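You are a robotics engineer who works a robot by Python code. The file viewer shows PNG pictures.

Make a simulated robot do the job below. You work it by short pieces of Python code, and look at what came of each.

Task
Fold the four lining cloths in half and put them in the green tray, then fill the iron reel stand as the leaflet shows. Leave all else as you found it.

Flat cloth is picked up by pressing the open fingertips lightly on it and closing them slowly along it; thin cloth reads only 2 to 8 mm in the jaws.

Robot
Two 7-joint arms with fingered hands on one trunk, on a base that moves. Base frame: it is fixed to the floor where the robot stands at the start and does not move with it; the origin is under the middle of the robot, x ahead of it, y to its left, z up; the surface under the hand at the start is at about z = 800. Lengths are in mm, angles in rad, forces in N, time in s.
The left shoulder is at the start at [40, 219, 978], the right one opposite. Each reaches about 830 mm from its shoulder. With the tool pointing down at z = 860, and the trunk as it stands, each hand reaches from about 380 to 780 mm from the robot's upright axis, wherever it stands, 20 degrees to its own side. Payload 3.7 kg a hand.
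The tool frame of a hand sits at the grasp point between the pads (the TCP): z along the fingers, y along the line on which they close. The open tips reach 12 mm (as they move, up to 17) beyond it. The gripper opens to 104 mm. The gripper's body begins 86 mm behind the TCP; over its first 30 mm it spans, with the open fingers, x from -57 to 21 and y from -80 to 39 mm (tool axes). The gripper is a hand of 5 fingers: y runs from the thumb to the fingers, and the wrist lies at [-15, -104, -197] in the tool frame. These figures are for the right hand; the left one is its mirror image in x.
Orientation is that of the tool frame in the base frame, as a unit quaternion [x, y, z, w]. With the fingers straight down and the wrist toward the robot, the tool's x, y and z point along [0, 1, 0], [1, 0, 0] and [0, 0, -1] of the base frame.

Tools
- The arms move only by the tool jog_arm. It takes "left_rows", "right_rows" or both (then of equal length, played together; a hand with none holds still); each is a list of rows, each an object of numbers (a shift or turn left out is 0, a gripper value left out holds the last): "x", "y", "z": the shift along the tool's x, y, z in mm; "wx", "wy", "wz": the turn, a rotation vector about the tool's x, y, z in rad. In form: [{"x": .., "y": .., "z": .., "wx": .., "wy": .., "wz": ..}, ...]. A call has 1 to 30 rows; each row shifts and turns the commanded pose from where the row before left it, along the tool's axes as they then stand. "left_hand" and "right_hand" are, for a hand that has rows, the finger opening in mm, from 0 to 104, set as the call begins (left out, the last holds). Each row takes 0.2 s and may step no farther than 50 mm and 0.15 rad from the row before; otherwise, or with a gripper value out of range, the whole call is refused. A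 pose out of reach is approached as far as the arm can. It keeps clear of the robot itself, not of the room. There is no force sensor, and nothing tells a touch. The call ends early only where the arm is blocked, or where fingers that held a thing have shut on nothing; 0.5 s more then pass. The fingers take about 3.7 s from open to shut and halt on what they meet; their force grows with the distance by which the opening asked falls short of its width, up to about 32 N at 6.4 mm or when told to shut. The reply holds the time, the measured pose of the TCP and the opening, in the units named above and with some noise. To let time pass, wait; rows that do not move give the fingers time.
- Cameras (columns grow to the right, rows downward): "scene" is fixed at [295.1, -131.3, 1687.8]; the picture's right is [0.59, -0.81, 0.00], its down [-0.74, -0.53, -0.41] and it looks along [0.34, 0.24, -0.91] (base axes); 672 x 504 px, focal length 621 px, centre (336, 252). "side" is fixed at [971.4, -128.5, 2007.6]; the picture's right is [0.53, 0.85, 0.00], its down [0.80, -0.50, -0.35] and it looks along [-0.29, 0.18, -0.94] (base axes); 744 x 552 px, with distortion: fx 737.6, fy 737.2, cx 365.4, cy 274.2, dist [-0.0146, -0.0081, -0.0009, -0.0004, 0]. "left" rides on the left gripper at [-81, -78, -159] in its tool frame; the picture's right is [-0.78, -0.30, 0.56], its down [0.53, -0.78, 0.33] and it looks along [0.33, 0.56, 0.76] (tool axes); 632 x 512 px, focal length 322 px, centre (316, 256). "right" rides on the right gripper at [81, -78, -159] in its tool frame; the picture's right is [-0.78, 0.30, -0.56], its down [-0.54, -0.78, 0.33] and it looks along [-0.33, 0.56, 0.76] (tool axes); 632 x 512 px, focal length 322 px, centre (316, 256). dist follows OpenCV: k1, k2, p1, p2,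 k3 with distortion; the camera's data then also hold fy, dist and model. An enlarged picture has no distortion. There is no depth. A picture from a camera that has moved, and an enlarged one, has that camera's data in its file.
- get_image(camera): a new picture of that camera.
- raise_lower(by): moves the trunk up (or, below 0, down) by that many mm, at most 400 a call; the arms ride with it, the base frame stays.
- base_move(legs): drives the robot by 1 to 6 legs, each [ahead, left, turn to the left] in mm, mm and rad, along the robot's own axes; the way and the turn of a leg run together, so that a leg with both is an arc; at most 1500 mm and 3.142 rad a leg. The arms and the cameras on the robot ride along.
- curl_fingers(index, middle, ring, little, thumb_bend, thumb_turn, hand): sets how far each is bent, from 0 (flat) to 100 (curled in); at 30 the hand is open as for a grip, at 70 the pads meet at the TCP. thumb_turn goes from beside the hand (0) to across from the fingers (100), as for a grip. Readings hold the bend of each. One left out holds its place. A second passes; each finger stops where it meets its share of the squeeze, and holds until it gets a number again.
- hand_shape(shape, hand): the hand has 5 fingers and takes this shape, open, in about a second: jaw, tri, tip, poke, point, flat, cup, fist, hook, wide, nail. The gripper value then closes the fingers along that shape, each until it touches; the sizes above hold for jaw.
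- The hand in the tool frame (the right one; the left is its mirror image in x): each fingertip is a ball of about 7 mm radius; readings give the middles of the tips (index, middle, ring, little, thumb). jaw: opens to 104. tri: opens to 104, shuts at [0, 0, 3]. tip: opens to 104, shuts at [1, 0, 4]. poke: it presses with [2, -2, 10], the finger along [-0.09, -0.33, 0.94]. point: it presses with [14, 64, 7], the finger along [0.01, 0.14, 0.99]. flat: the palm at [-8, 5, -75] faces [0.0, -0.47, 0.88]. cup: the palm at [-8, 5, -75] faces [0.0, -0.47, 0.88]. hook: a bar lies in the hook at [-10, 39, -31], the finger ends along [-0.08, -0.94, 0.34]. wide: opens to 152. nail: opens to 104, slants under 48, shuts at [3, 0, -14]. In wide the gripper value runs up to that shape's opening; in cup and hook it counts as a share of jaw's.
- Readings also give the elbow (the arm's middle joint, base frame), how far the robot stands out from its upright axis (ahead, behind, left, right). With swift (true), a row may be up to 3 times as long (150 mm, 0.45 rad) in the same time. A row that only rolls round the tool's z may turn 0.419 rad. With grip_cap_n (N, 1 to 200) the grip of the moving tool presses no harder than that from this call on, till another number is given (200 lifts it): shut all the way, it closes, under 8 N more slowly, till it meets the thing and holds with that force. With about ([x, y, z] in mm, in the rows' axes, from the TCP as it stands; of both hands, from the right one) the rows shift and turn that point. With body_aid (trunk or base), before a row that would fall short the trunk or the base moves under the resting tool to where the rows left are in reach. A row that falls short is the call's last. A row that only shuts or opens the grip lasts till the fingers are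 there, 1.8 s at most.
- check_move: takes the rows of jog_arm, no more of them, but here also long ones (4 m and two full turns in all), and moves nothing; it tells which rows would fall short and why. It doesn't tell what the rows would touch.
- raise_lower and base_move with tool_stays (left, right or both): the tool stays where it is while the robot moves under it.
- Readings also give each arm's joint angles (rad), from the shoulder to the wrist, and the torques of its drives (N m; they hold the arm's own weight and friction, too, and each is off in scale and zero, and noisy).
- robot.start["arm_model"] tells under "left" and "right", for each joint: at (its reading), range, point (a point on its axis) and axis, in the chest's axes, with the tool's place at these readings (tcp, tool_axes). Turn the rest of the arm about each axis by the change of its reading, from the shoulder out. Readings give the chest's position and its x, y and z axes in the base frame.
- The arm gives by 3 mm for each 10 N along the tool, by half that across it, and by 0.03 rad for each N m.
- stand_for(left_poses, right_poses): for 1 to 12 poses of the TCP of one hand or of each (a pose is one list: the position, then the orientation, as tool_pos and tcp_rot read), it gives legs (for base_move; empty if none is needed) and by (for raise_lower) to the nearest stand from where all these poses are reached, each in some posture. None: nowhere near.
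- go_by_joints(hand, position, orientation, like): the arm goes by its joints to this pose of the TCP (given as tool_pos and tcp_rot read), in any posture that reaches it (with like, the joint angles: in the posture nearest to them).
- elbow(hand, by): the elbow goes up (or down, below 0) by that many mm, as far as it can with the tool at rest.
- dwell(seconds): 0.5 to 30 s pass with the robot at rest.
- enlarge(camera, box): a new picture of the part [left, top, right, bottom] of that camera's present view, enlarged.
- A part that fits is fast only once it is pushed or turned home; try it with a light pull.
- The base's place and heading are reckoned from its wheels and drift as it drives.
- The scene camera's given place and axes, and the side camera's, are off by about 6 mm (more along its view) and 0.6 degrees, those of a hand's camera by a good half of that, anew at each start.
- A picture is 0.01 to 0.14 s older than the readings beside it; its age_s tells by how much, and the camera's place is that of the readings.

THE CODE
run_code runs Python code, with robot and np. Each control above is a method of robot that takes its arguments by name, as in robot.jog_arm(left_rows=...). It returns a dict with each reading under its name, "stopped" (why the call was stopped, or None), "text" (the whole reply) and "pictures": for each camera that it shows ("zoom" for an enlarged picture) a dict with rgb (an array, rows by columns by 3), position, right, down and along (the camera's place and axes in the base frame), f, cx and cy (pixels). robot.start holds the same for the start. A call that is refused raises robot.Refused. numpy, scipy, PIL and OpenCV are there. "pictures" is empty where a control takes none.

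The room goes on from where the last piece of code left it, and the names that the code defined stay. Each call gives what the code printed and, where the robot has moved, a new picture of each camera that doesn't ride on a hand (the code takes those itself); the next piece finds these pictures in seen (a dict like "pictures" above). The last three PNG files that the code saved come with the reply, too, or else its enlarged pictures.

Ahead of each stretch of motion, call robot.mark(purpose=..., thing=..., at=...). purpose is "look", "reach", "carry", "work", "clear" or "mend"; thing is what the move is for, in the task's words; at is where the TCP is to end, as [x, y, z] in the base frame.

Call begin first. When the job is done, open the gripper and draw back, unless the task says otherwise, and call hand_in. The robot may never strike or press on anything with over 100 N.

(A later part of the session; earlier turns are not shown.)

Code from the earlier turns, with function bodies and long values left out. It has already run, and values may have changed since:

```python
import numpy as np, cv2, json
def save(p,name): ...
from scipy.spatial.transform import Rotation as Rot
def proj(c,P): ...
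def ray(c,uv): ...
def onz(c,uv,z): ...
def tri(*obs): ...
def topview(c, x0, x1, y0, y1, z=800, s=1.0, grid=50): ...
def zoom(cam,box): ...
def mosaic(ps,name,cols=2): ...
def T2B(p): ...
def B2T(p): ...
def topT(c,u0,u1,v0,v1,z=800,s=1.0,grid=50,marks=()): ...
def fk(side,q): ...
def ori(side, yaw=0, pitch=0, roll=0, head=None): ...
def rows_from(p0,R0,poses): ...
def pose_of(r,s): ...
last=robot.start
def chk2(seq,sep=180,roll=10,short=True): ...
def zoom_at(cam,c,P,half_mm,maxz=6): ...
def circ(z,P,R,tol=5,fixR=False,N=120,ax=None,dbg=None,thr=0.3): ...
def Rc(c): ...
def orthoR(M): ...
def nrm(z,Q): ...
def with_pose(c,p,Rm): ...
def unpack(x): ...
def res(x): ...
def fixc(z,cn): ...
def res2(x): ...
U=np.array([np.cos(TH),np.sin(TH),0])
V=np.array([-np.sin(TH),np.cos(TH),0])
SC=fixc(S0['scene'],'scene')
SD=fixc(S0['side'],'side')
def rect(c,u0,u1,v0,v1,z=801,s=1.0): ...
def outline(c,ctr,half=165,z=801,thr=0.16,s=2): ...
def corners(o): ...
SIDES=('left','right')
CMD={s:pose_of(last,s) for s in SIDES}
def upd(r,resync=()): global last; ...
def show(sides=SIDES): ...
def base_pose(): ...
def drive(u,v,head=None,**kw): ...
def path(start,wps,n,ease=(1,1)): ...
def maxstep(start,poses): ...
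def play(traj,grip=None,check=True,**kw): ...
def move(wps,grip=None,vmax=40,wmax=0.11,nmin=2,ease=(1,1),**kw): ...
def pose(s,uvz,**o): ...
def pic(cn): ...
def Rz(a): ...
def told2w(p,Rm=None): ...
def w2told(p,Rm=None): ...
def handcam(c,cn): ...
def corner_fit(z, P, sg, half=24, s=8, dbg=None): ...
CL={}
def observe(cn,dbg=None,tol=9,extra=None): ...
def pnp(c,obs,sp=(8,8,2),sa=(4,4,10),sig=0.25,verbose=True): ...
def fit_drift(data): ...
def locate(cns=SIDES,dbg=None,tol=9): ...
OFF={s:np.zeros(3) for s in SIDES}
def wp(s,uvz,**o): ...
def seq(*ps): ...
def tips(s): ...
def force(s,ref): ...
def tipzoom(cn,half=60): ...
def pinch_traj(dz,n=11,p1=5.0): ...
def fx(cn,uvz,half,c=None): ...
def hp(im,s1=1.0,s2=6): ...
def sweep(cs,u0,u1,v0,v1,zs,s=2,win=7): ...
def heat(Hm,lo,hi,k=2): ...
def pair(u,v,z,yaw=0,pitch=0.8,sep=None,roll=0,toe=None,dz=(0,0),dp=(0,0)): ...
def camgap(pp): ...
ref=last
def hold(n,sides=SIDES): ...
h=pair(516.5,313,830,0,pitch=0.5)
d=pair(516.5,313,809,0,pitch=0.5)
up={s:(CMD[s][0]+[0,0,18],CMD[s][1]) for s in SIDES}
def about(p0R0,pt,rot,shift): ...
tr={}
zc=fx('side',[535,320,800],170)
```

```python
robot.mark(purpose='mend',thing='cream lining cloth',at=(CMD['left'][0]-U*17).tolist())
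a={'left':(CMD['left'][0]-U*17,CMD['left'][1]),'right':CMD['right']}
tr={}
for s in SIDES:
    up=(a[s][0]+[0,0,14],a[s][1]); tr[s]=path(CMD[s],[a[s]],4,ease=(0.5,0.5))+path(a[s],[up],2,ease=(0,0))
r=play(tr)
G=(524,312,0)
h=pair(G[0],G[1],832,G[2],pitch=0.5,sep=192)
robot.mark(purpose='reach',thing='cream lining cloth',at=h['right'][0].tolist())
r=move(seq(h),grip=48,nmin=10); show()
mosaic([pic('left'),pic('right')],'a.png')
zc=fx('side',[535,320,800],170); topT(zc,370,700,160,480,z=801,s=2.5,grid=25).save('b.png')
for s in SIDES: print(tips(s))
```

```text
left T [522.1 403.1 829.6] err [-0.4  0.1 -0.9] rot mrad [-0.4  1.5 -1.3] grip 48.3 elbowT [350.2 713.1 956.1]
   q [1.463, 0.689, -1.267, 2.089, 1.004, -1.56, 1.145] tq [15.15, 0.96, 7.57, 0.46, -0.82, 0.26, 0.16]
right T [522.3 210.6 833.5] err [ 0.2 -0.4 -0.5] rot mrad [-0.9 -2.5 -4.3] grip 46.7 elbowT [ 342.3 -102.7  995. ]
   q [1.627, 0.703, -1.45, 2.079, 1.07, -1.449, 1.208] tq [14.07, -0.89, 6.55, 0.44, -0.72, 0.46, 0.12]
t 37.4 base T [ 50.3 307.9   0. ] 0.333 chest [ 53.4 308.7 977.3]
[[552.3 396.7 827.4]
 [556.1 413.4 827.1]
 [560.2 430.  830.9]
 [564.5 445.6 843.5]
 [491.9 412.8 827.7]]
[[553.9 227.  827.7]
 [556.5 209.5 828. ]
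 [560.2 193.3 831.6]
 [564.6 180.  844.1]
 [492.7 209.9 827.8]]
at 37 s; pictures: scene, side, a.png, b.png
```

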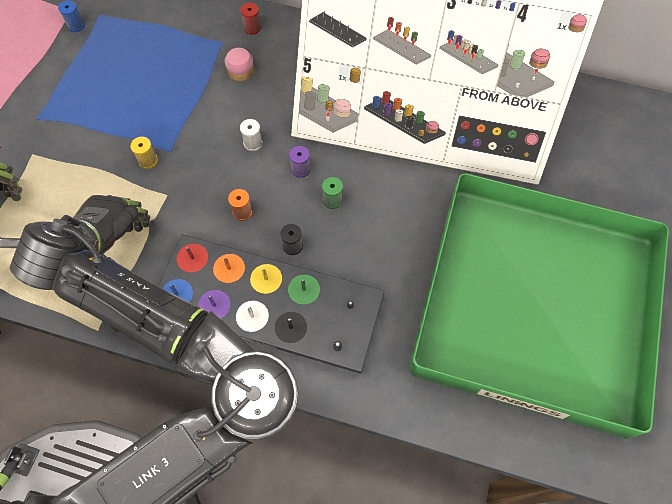

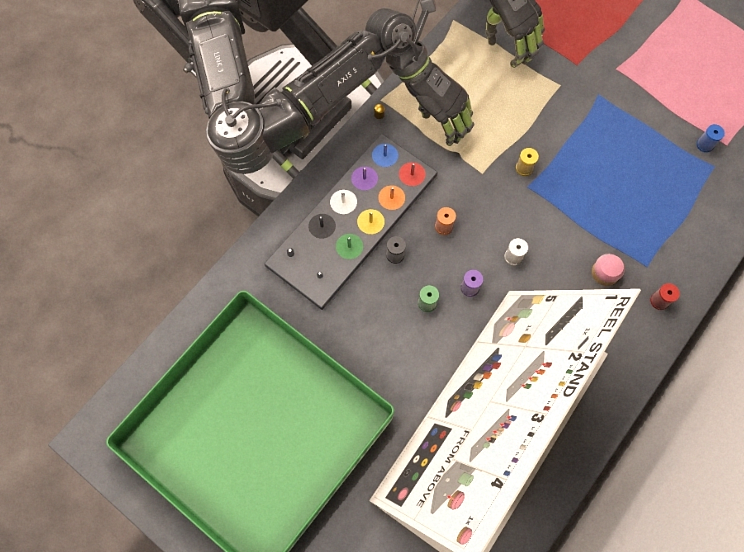

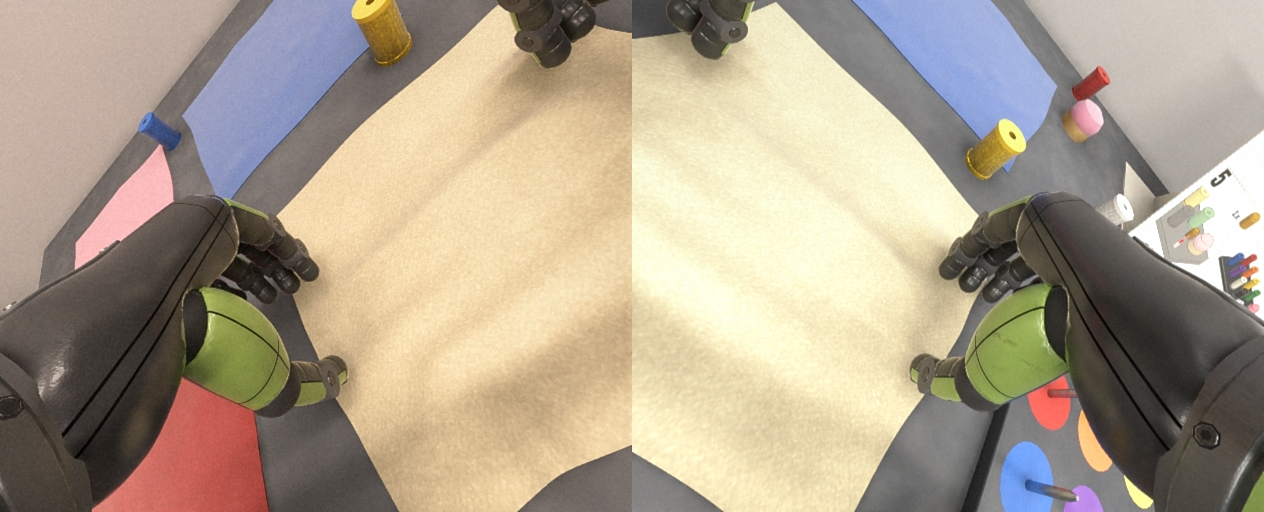

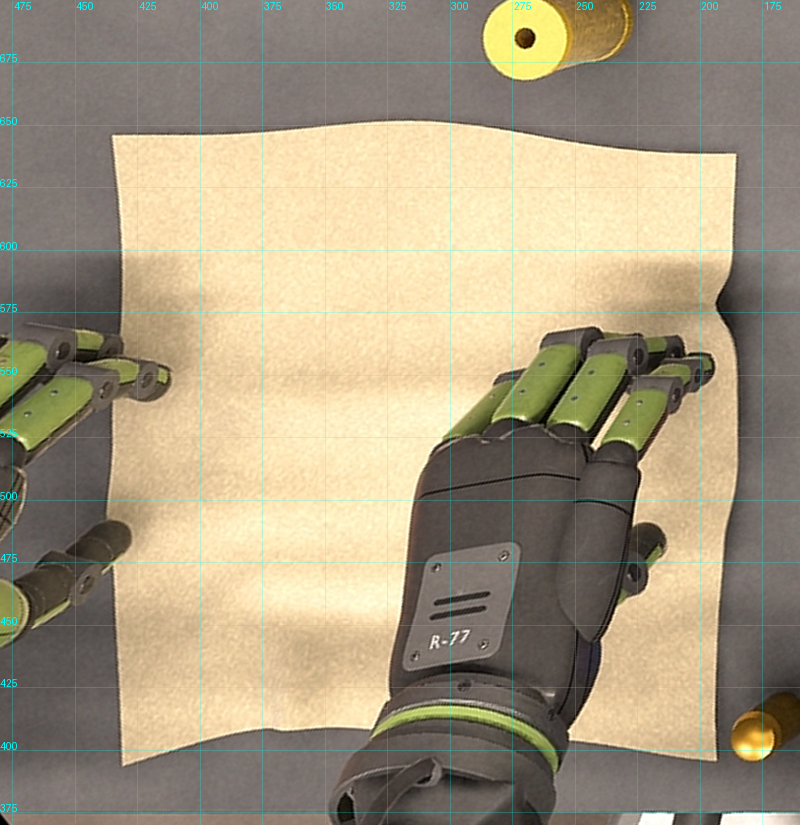

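```python
G=(522,310.5,0); SEP=192
d=pair(G[0],G[1],809.3,G[2],pitch=0.5)
robot.mark(purpose='reach',thing='cream lining cloth',at=d['right'][0].tolist())
ref=last
r=move(seq(d),vmax=8)
for s in SIDES: print(s,force(s,ref),B2T(pose_of(last,s)[0]-CMD[s][0]))
robot.mark(purpose='work',thing='cream lining cloth',at=d['right'][0].tolist())
r=play(hold(10),grip=0); show()
for s in SIDES: print(s,force(s,ref),last[s+'_fingertips'],last[s+'_bend']); print(tips(s))
mosaic([pic('left'),pic('right'),tipzoom('left'),tipzoom('right')],'a.png')
zc=fx('side',[535,320,800],170); topT(zc,370,700,160,480,z=801,s=2.5,grid=25).save('b.png')
```

```text
left [-2.1  2.7  7. ] [-0.5  0.1  2.4]
right [-1.7 -1.7  8.3] [-0.1 -0.2  3.1]
left T [520.1 400.9 811.2] err [-0.4 -0.7  3.4] rot mrad [-0.8 -5.7 -1.3] grip 0.0 elbowT [349.2 713.4 945. ]
   q [1.419, 0.691, -1.292, 2.103, 0.946, -1.538, 1.164] tq [11.36, 0.92, 4.62, 0.24, -0.08, -0.27, 0.02]
right T [519.4 209.1 815.3] err [-0.8 -0.4  4. ] rot mrad [ 0.2 -6.9 -4.3] grip 0.0 elbowT [ 341.2 -105.7  983.9]
   q [1.587, 0.714, -1.47, 2.098, 1.016, -1.428, 1.227] tq [10.79, -1.58, 3.4, -0.1, -0.19, 0.14, 0.06]
t 43.0 base T [ 50.3 307.9   0. ] 0.333 chest [ 51.4 308.5 977.3]
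left [-0.1  0.3  8.6] [[-5.6, -2.3, 2.5], [12.5, 2.5, 4.5], [28.1, -0.7, 0.1], [42.6, 2.6, -12.0], [0.6, -7.9, -0.2]] [71.0, 71.0, 72.0, 72.0, 66.0, 100.0]
[[518.4 400.7 810.2]
 [526.3 417.7 808.3]
 [525.8 433.6 812.6]
 [531.4 447.3 824.8]
 [513.9 407.8 812.8]]
right [-2.7 -1.7  9.2] [[6.6, -3.0, 2.2], [-10.1, 0.9, 2.3], [-27.9, -0.1, -0.8], [-41.4, 1.5, -11.9], [1.0, -15.7, 2.0]] [72.0, 72.0, 72.0, 72.0, 63.0, 100.0]
[[517.2 220.  811. ]
 [523.9 204.2 811. ]
 [525.8 186.5 814.2]
 [529.5 173.5 825.3]
 [505.6 212.4 811.1]]
at 43 s; pictures: scene, side, a.png, b.png
```

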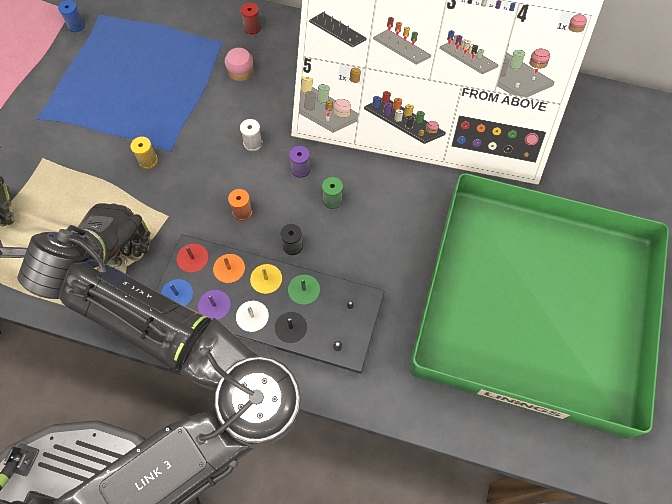

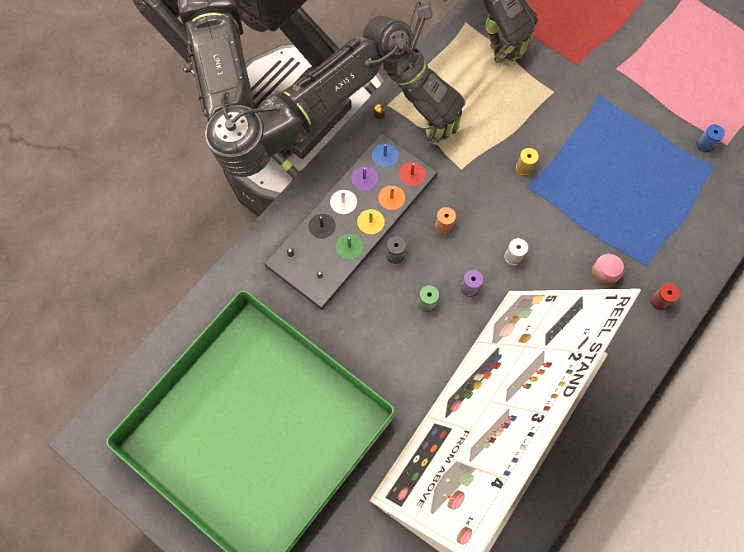

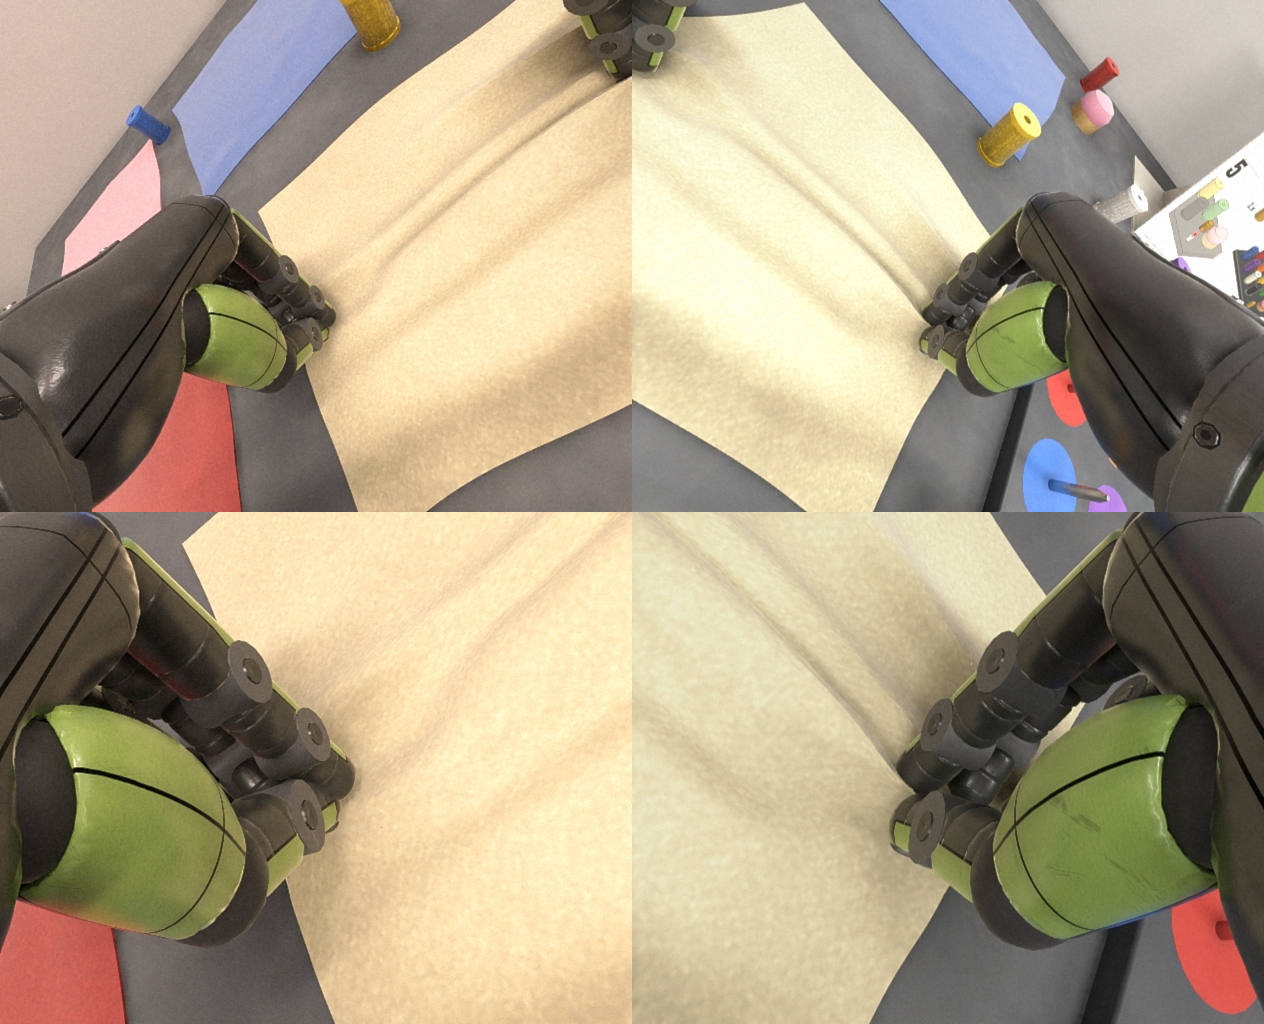

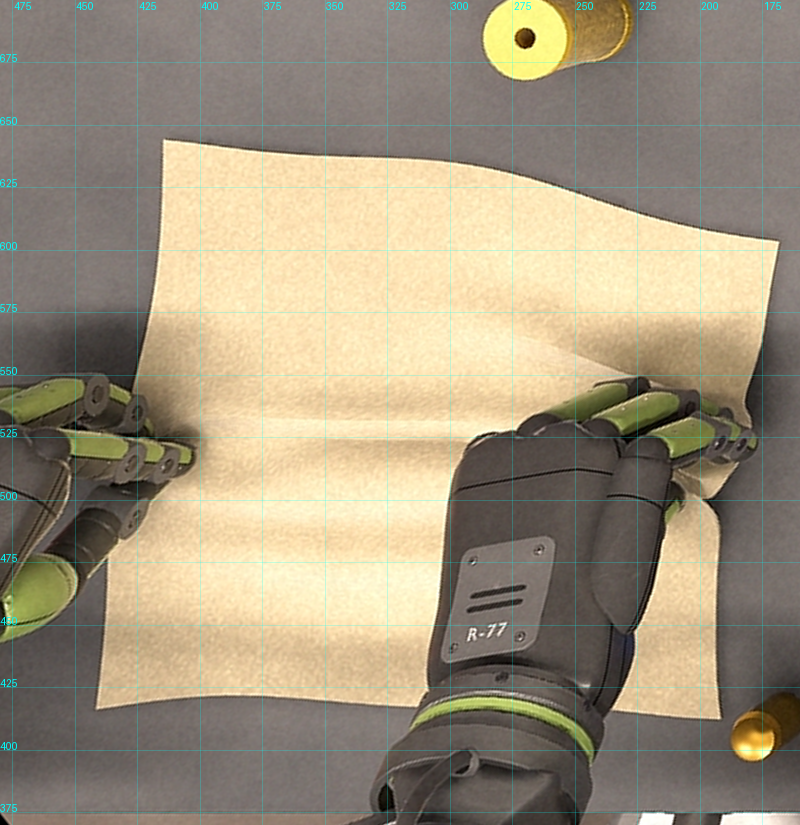

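```python
mosaic([fx('side',[520,410,810],40),fx('side',[520,210,810],40),fx('scene',[520,205,810],40),fx('scene',[520,400,810],40)],'a.png')
mosaic([zoom('left',[270,260,376,346]),zoom('right',[256,270,362,356]),zoom('left',[526,20,632,106]),zoom('right',[0,20,106,106])],'c.png')
```

```text
at 43 s; pictures: a.png, c.png
```

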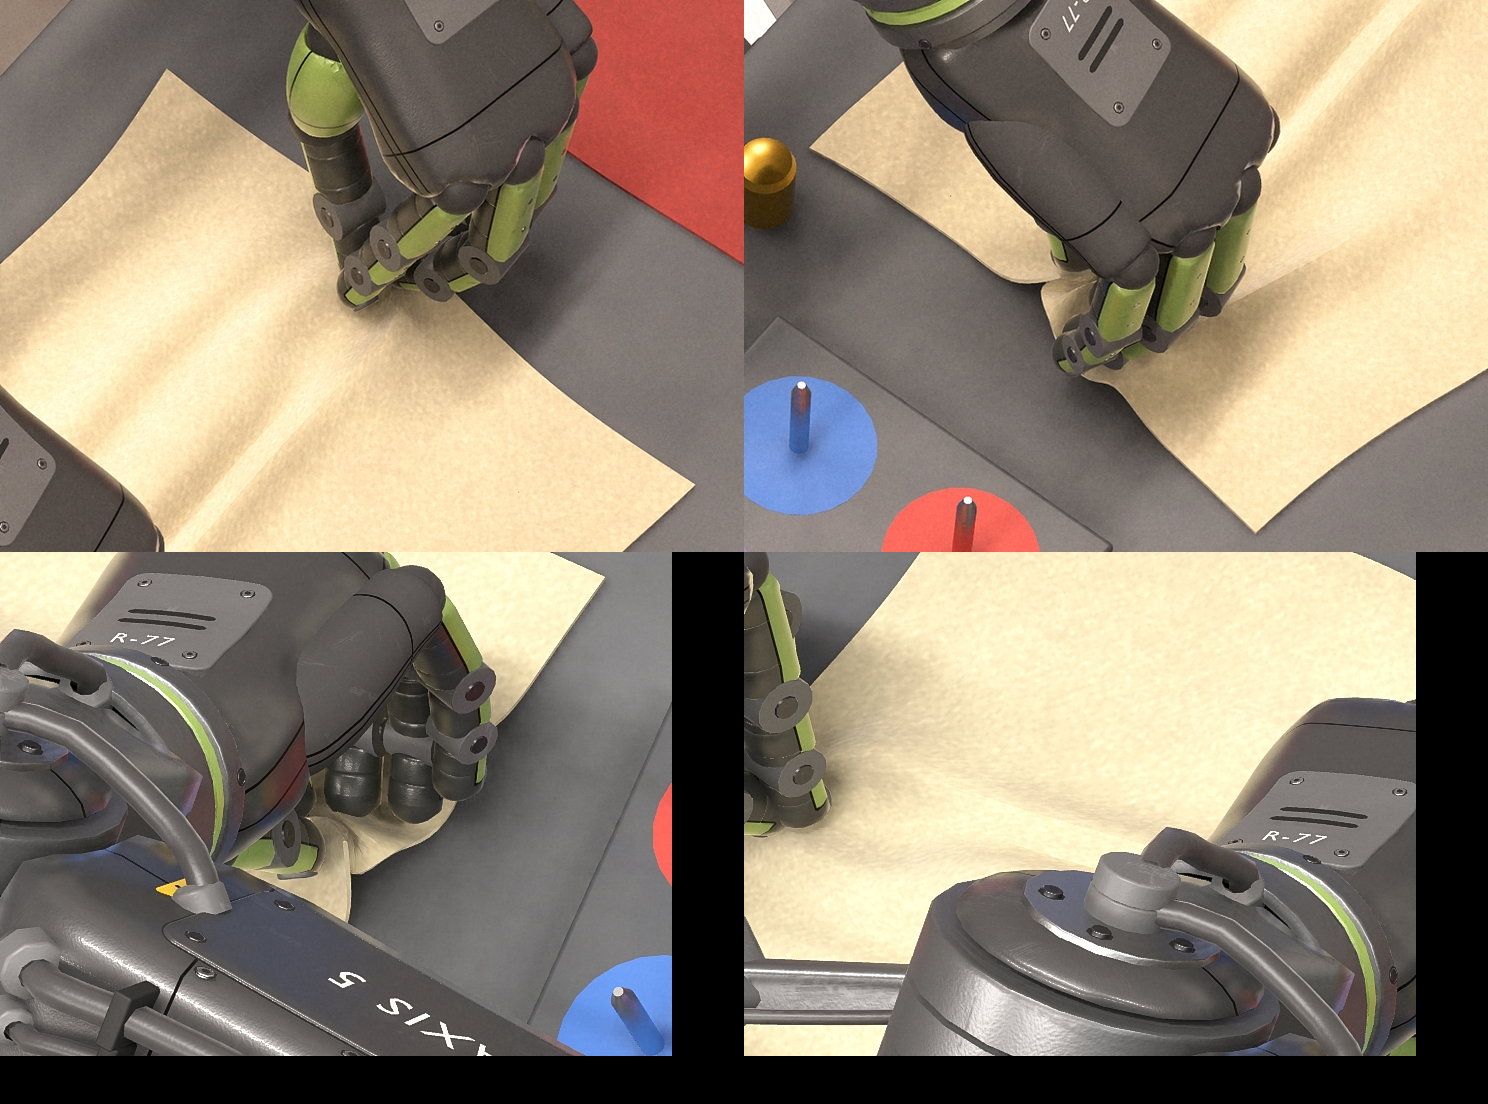

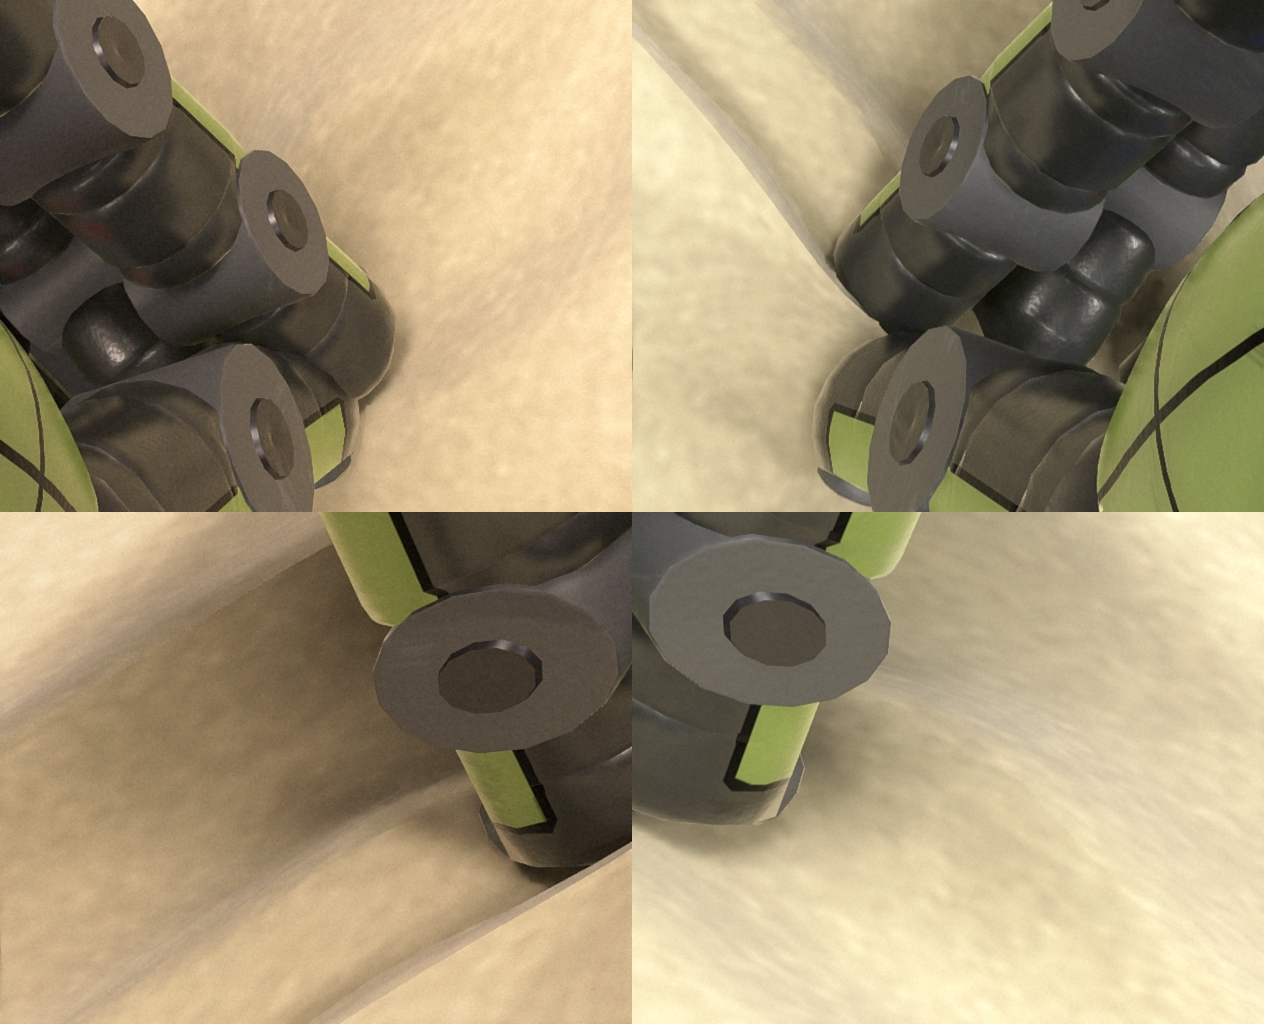

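```python
robot.mark(purpose='carry',thing='cream lining cloth',at=(CMD['right'][0]+[0,0,32]).tolist())
r=move({s:[(CMD[s][0]+[0,0,32],CMD[s][1])] for s in SIDES},vmax=10); show()
for s in SIDES: print(s,last[s+'_fingertips'],last[s+'_bend'])
mosaic([pic('left'),pic('right'),tipzoom('left'),tipzoom('right')],'a.png')
save(zoom_at('side',SD,T2B([535,320,820]),160),'b.png')
```

```text
left T [520.1 401.2 839.2] err [-0.5 -0.3 -0.6] rot mrad [ 0.6 -0.2 -1.3] grip 0.0 elbowT [351.8 711.3 962.8]
   q [1.471, 0.682, -1.26, 2.093, 1.012, -1.576, 1.152] tq [14.03, 0.21, 7.52, -0.07, -0.67, 0.35, 0.11]
right T [519.5 209.9 842.1] err [-0.7  0.4 -1.2] rot mrad [-2.4 -3.8 -4.3] grip 0.0 elbowT [ 342.1 -103.7  999. ]
   q [1.625, 0.707, -1.433, 2.087, 1.077, -1.464, 1.206] tq [14.51, -1.17, 6.11, 0.53, -0.63, 0.31, 0.09]
t 44.3 base T [ 50.3 307.9   0. ] 0.333 chest [ 53.  308.6 981.6]
left [[-5.6, -2.3, 2.5], [12.2, 3.8, 5.5], [28.1, -0.7, 0.1], [42.6, 2.6, -12.0], [1.9, -4.0, -1.2]] [71.0, 70.0, 72.0, 72.0, 67.0, 100.0]
right [[6.2, -0.2, 3.3], [-11.6, 1.2, 4.7], [-27.9, -0.1, -0.8], [-41.4, 1.5, -11.9], [-1.2, -8.4, 0.9]] [71.0, 71.0, 72.0, 72.0, 66.0, 100.0]
at 44 s; pictures: scene, side, a.png, b.png
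```

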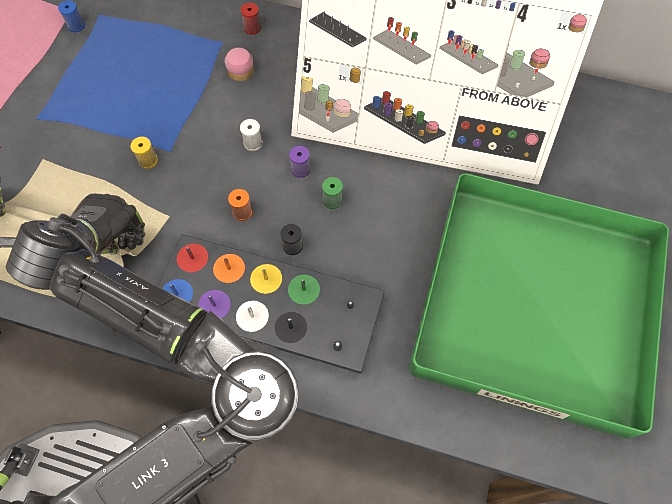

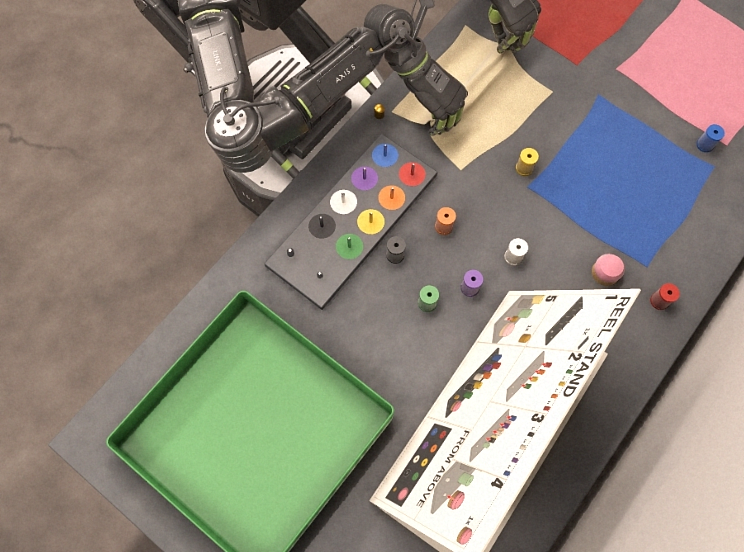

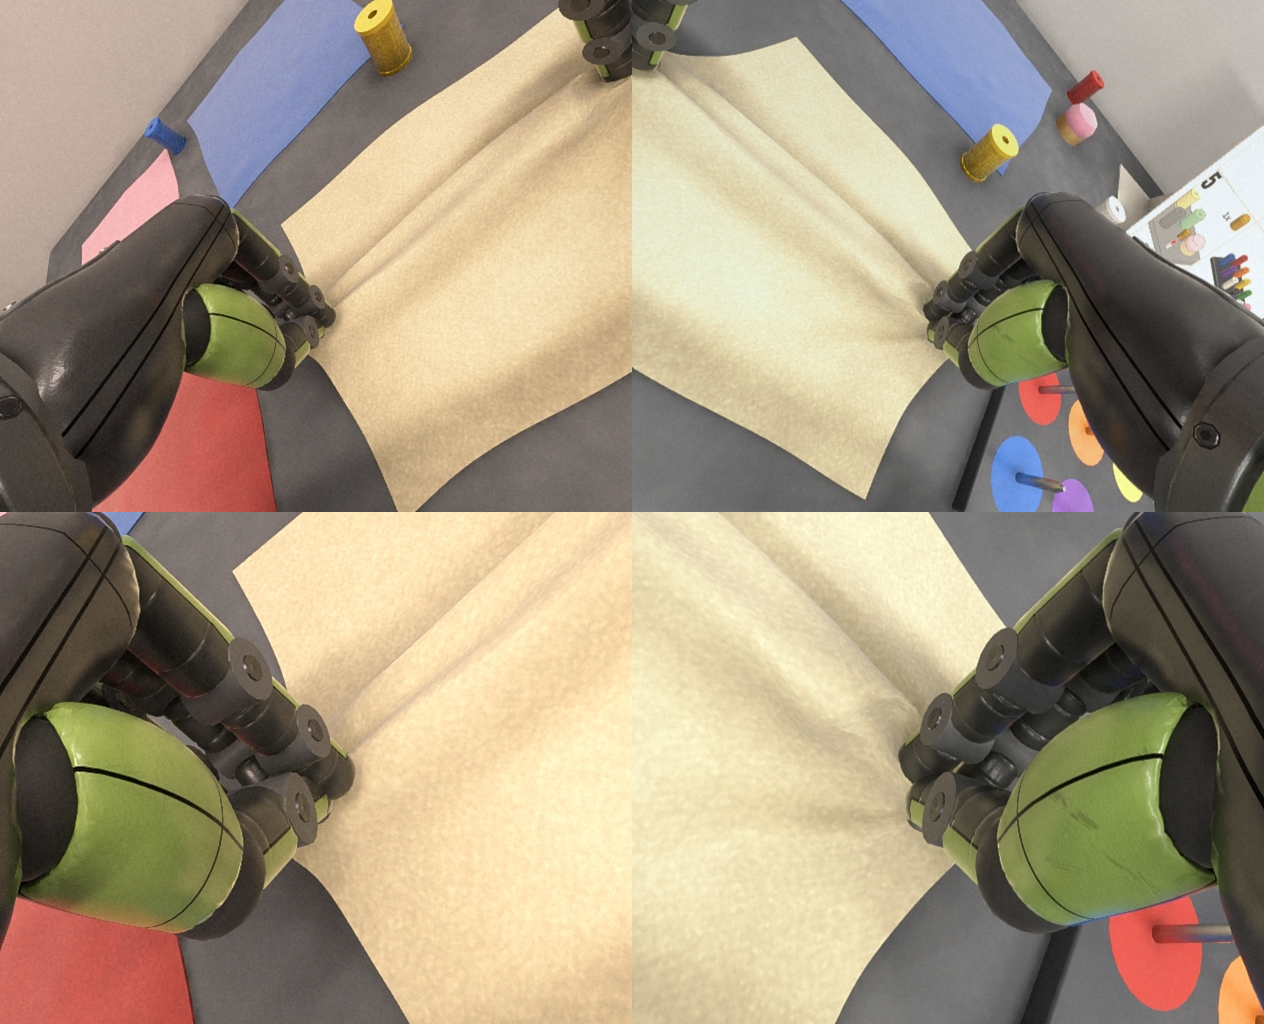

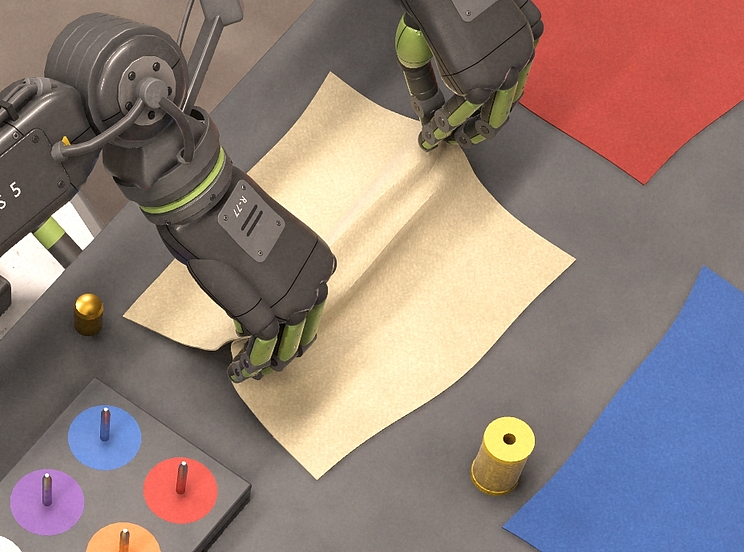

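```python
h=pair(540,310.5,1015,0,pitch=3)
robot.mark(purpose='carry',thing='cream lining cloth',at=h['right'][0].tolist())
r=move(seq(pair(522,310.5,940,0,pitch=1),h),vmax=24); show()
for s in SIDES: print(s,last[s+'_fingertips'],last[s+'_bend'])
mosaic([pic('left'),pic('right')],'a.png')
mosaic([fx('side',[540,310,950],150),fx('scene',[540,310,950],150)],'b.png')
```

```text
left T [ 538.   401.5 1014. ] err [-0.6 -0.   0.5] rot mrad [-2.6 -2.5 -2.7] grip 0.0 elbowT [ 363.5  678.6 1055.1]
   q [1.799, 0.559, -1.093, 1.799, 1.272, -1.765, 0.972] tq [14.69, 0.36, 7.06, -1.19, -0.67, 0.43, 0.19]
right T [ 536.9  209.2 1016.1] err [-1.2 -0.2 -0.9] rot mrad [1.5 1.2 0.2] grip 0.0 elbowT [ 342.6  -75.2 1083.2]
   q [1.925, 0.599, -1.255, 1.787, 1.372, -1.646, 0.986] tq [14.59, -2.18, 5.77, -0.83, -0.7, 0.49, 0.14]
t 46.7 base T [ 50.3 307.9   0. ] 0.333 chest [ 53.1 308.5 981.7]
left [[-5.6, -2.3, 2.5], [12.2, 3.8, 5.5], [28.1, -0.7, 0.1], [42.6, 2.6, -12.0], [1.9, -4.0, -1.2]] [71.0, 70.0, 72.0, 72.0, 67.0, 100.0]
right [[6.2, -0.2, 3.3], [-11.6, 1.2, 4.7], [-27.9, -0.1, -0.8], [-41.4, 1.5, -11.9], [-1.2, -8.4, 0.9]] [71.0, 71.0, 72.0, 72.0, 66.0, 100.0]
at 48 s; pictures: scene, side, a.png, b.png
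```

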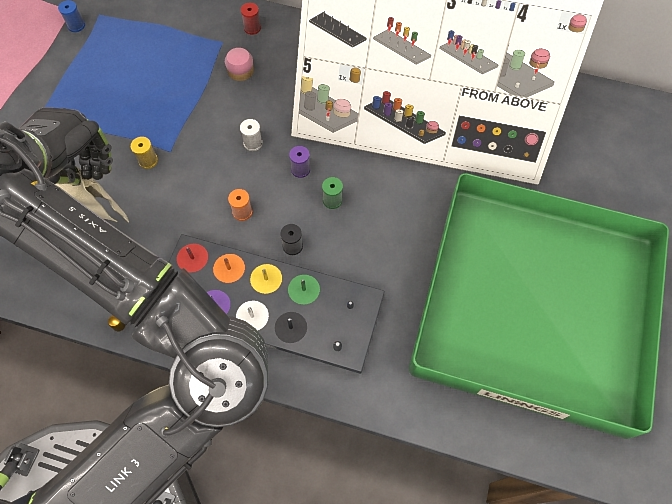

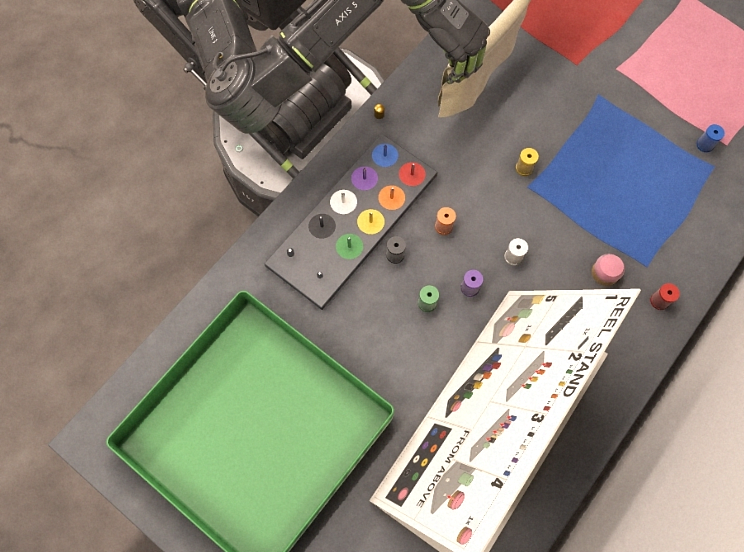

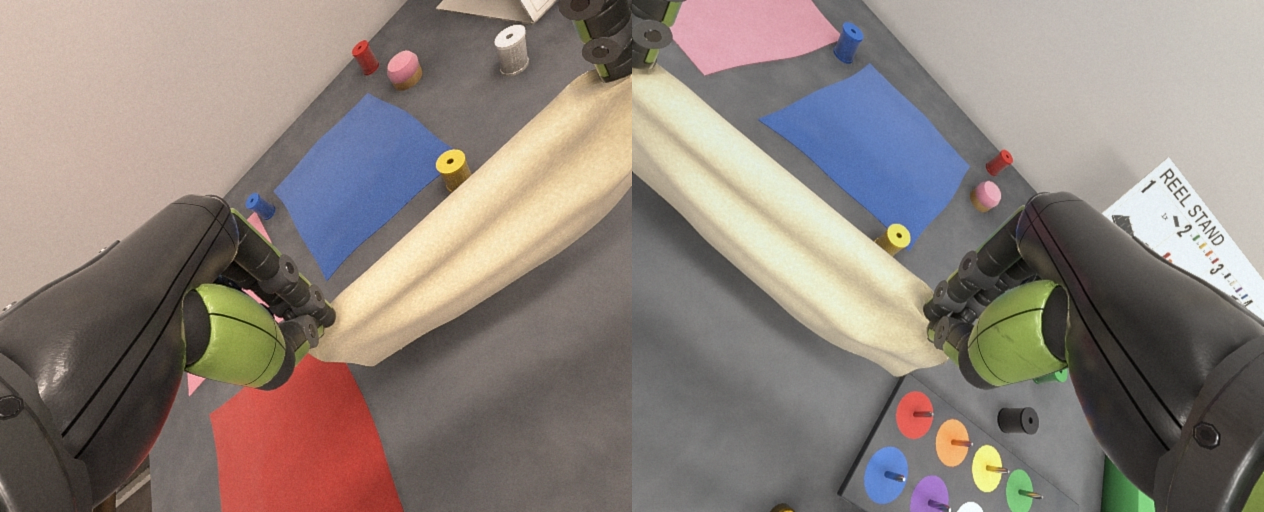

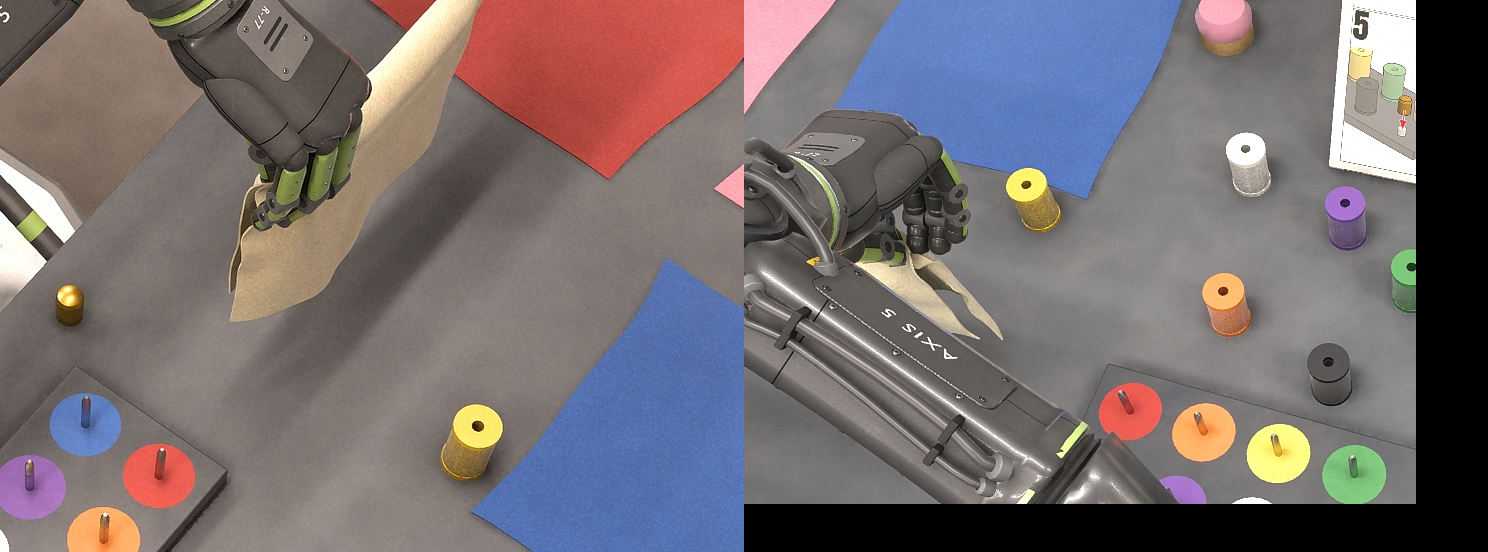

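```python
za=fx('side',[540,310,950],150); zb=fx('scene',[540,310,950],150); HR=handcam(pic('right'),'right')
for o in (((za,(229,321)),(zb,(259,339))),((zb,(236,338)),(HR,(264,375)))):
    Q,e=tri(*o); print(B2T(Q),e)
Q=[tri((SC,a),(SD,b))[0] for a,b in (((461,175),(394,409)),((414,367),(243,292)),((651,433),(108,441)))]; print(B2T(np.array(Q)))
ta=fx('side',[625,-420,830],200); tb=fx('scene',[625,-420,830],200)
mosaic([np.asarray(topT(t,440,810,-610,-230,z=z,s=2,grid=25)) for z in (852,803) for t in (ta,tb)],'a.png')
robot.mark(purpose='carry',thing='cream lining cloth',at=T2B([590,-516,1015]).tolist())
r=drive(100,-424); show()
mosaic([pic('left'),pic('right')],'b.png')
```

```text
[535.8 173.  905.4] [0.2, 0.2]
[527.9 183.4 916. ] [0.0, 0.0]
[[ 779.4 -262.8  856.7]
 [ 465.3 -264.5  849.1]
 [ 466.9 -576.1  860.6]]
left T [ 584.7 -336.1 1013.3] err [0. 0. 0.] rot mrad [0. 0. 0.] grip 0.0 elbowT [ 408.4  -59.3 1054. ]
   q [1.799, 0.559, -1.093, 1.801, 1.272, -1.763, 0.974] tq [14.97, -0.5, 7.16, -1.48, -0.61, 0.38, 0.17]
right T [ 584.4 -528.2 1015.8] err [0. 0. 0.] rot mrad [0. 0. 0.] grip 0.0 elbowT [ 390.6 -813.2 1083.1]
   q [1.925, 0.599, -1.255, 1.789, 1.37, -1.646, 0.988] tq [14.35, -1.73, 5.48, -0.68, -0.6, 0.44, 0.08]
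t 52.6 base T [  98.5 -430.9    0. ] 0.331 chest [  99.9 -430.7  981.7]
at 54 s; pictures: scene, side, a.png, b.png
```

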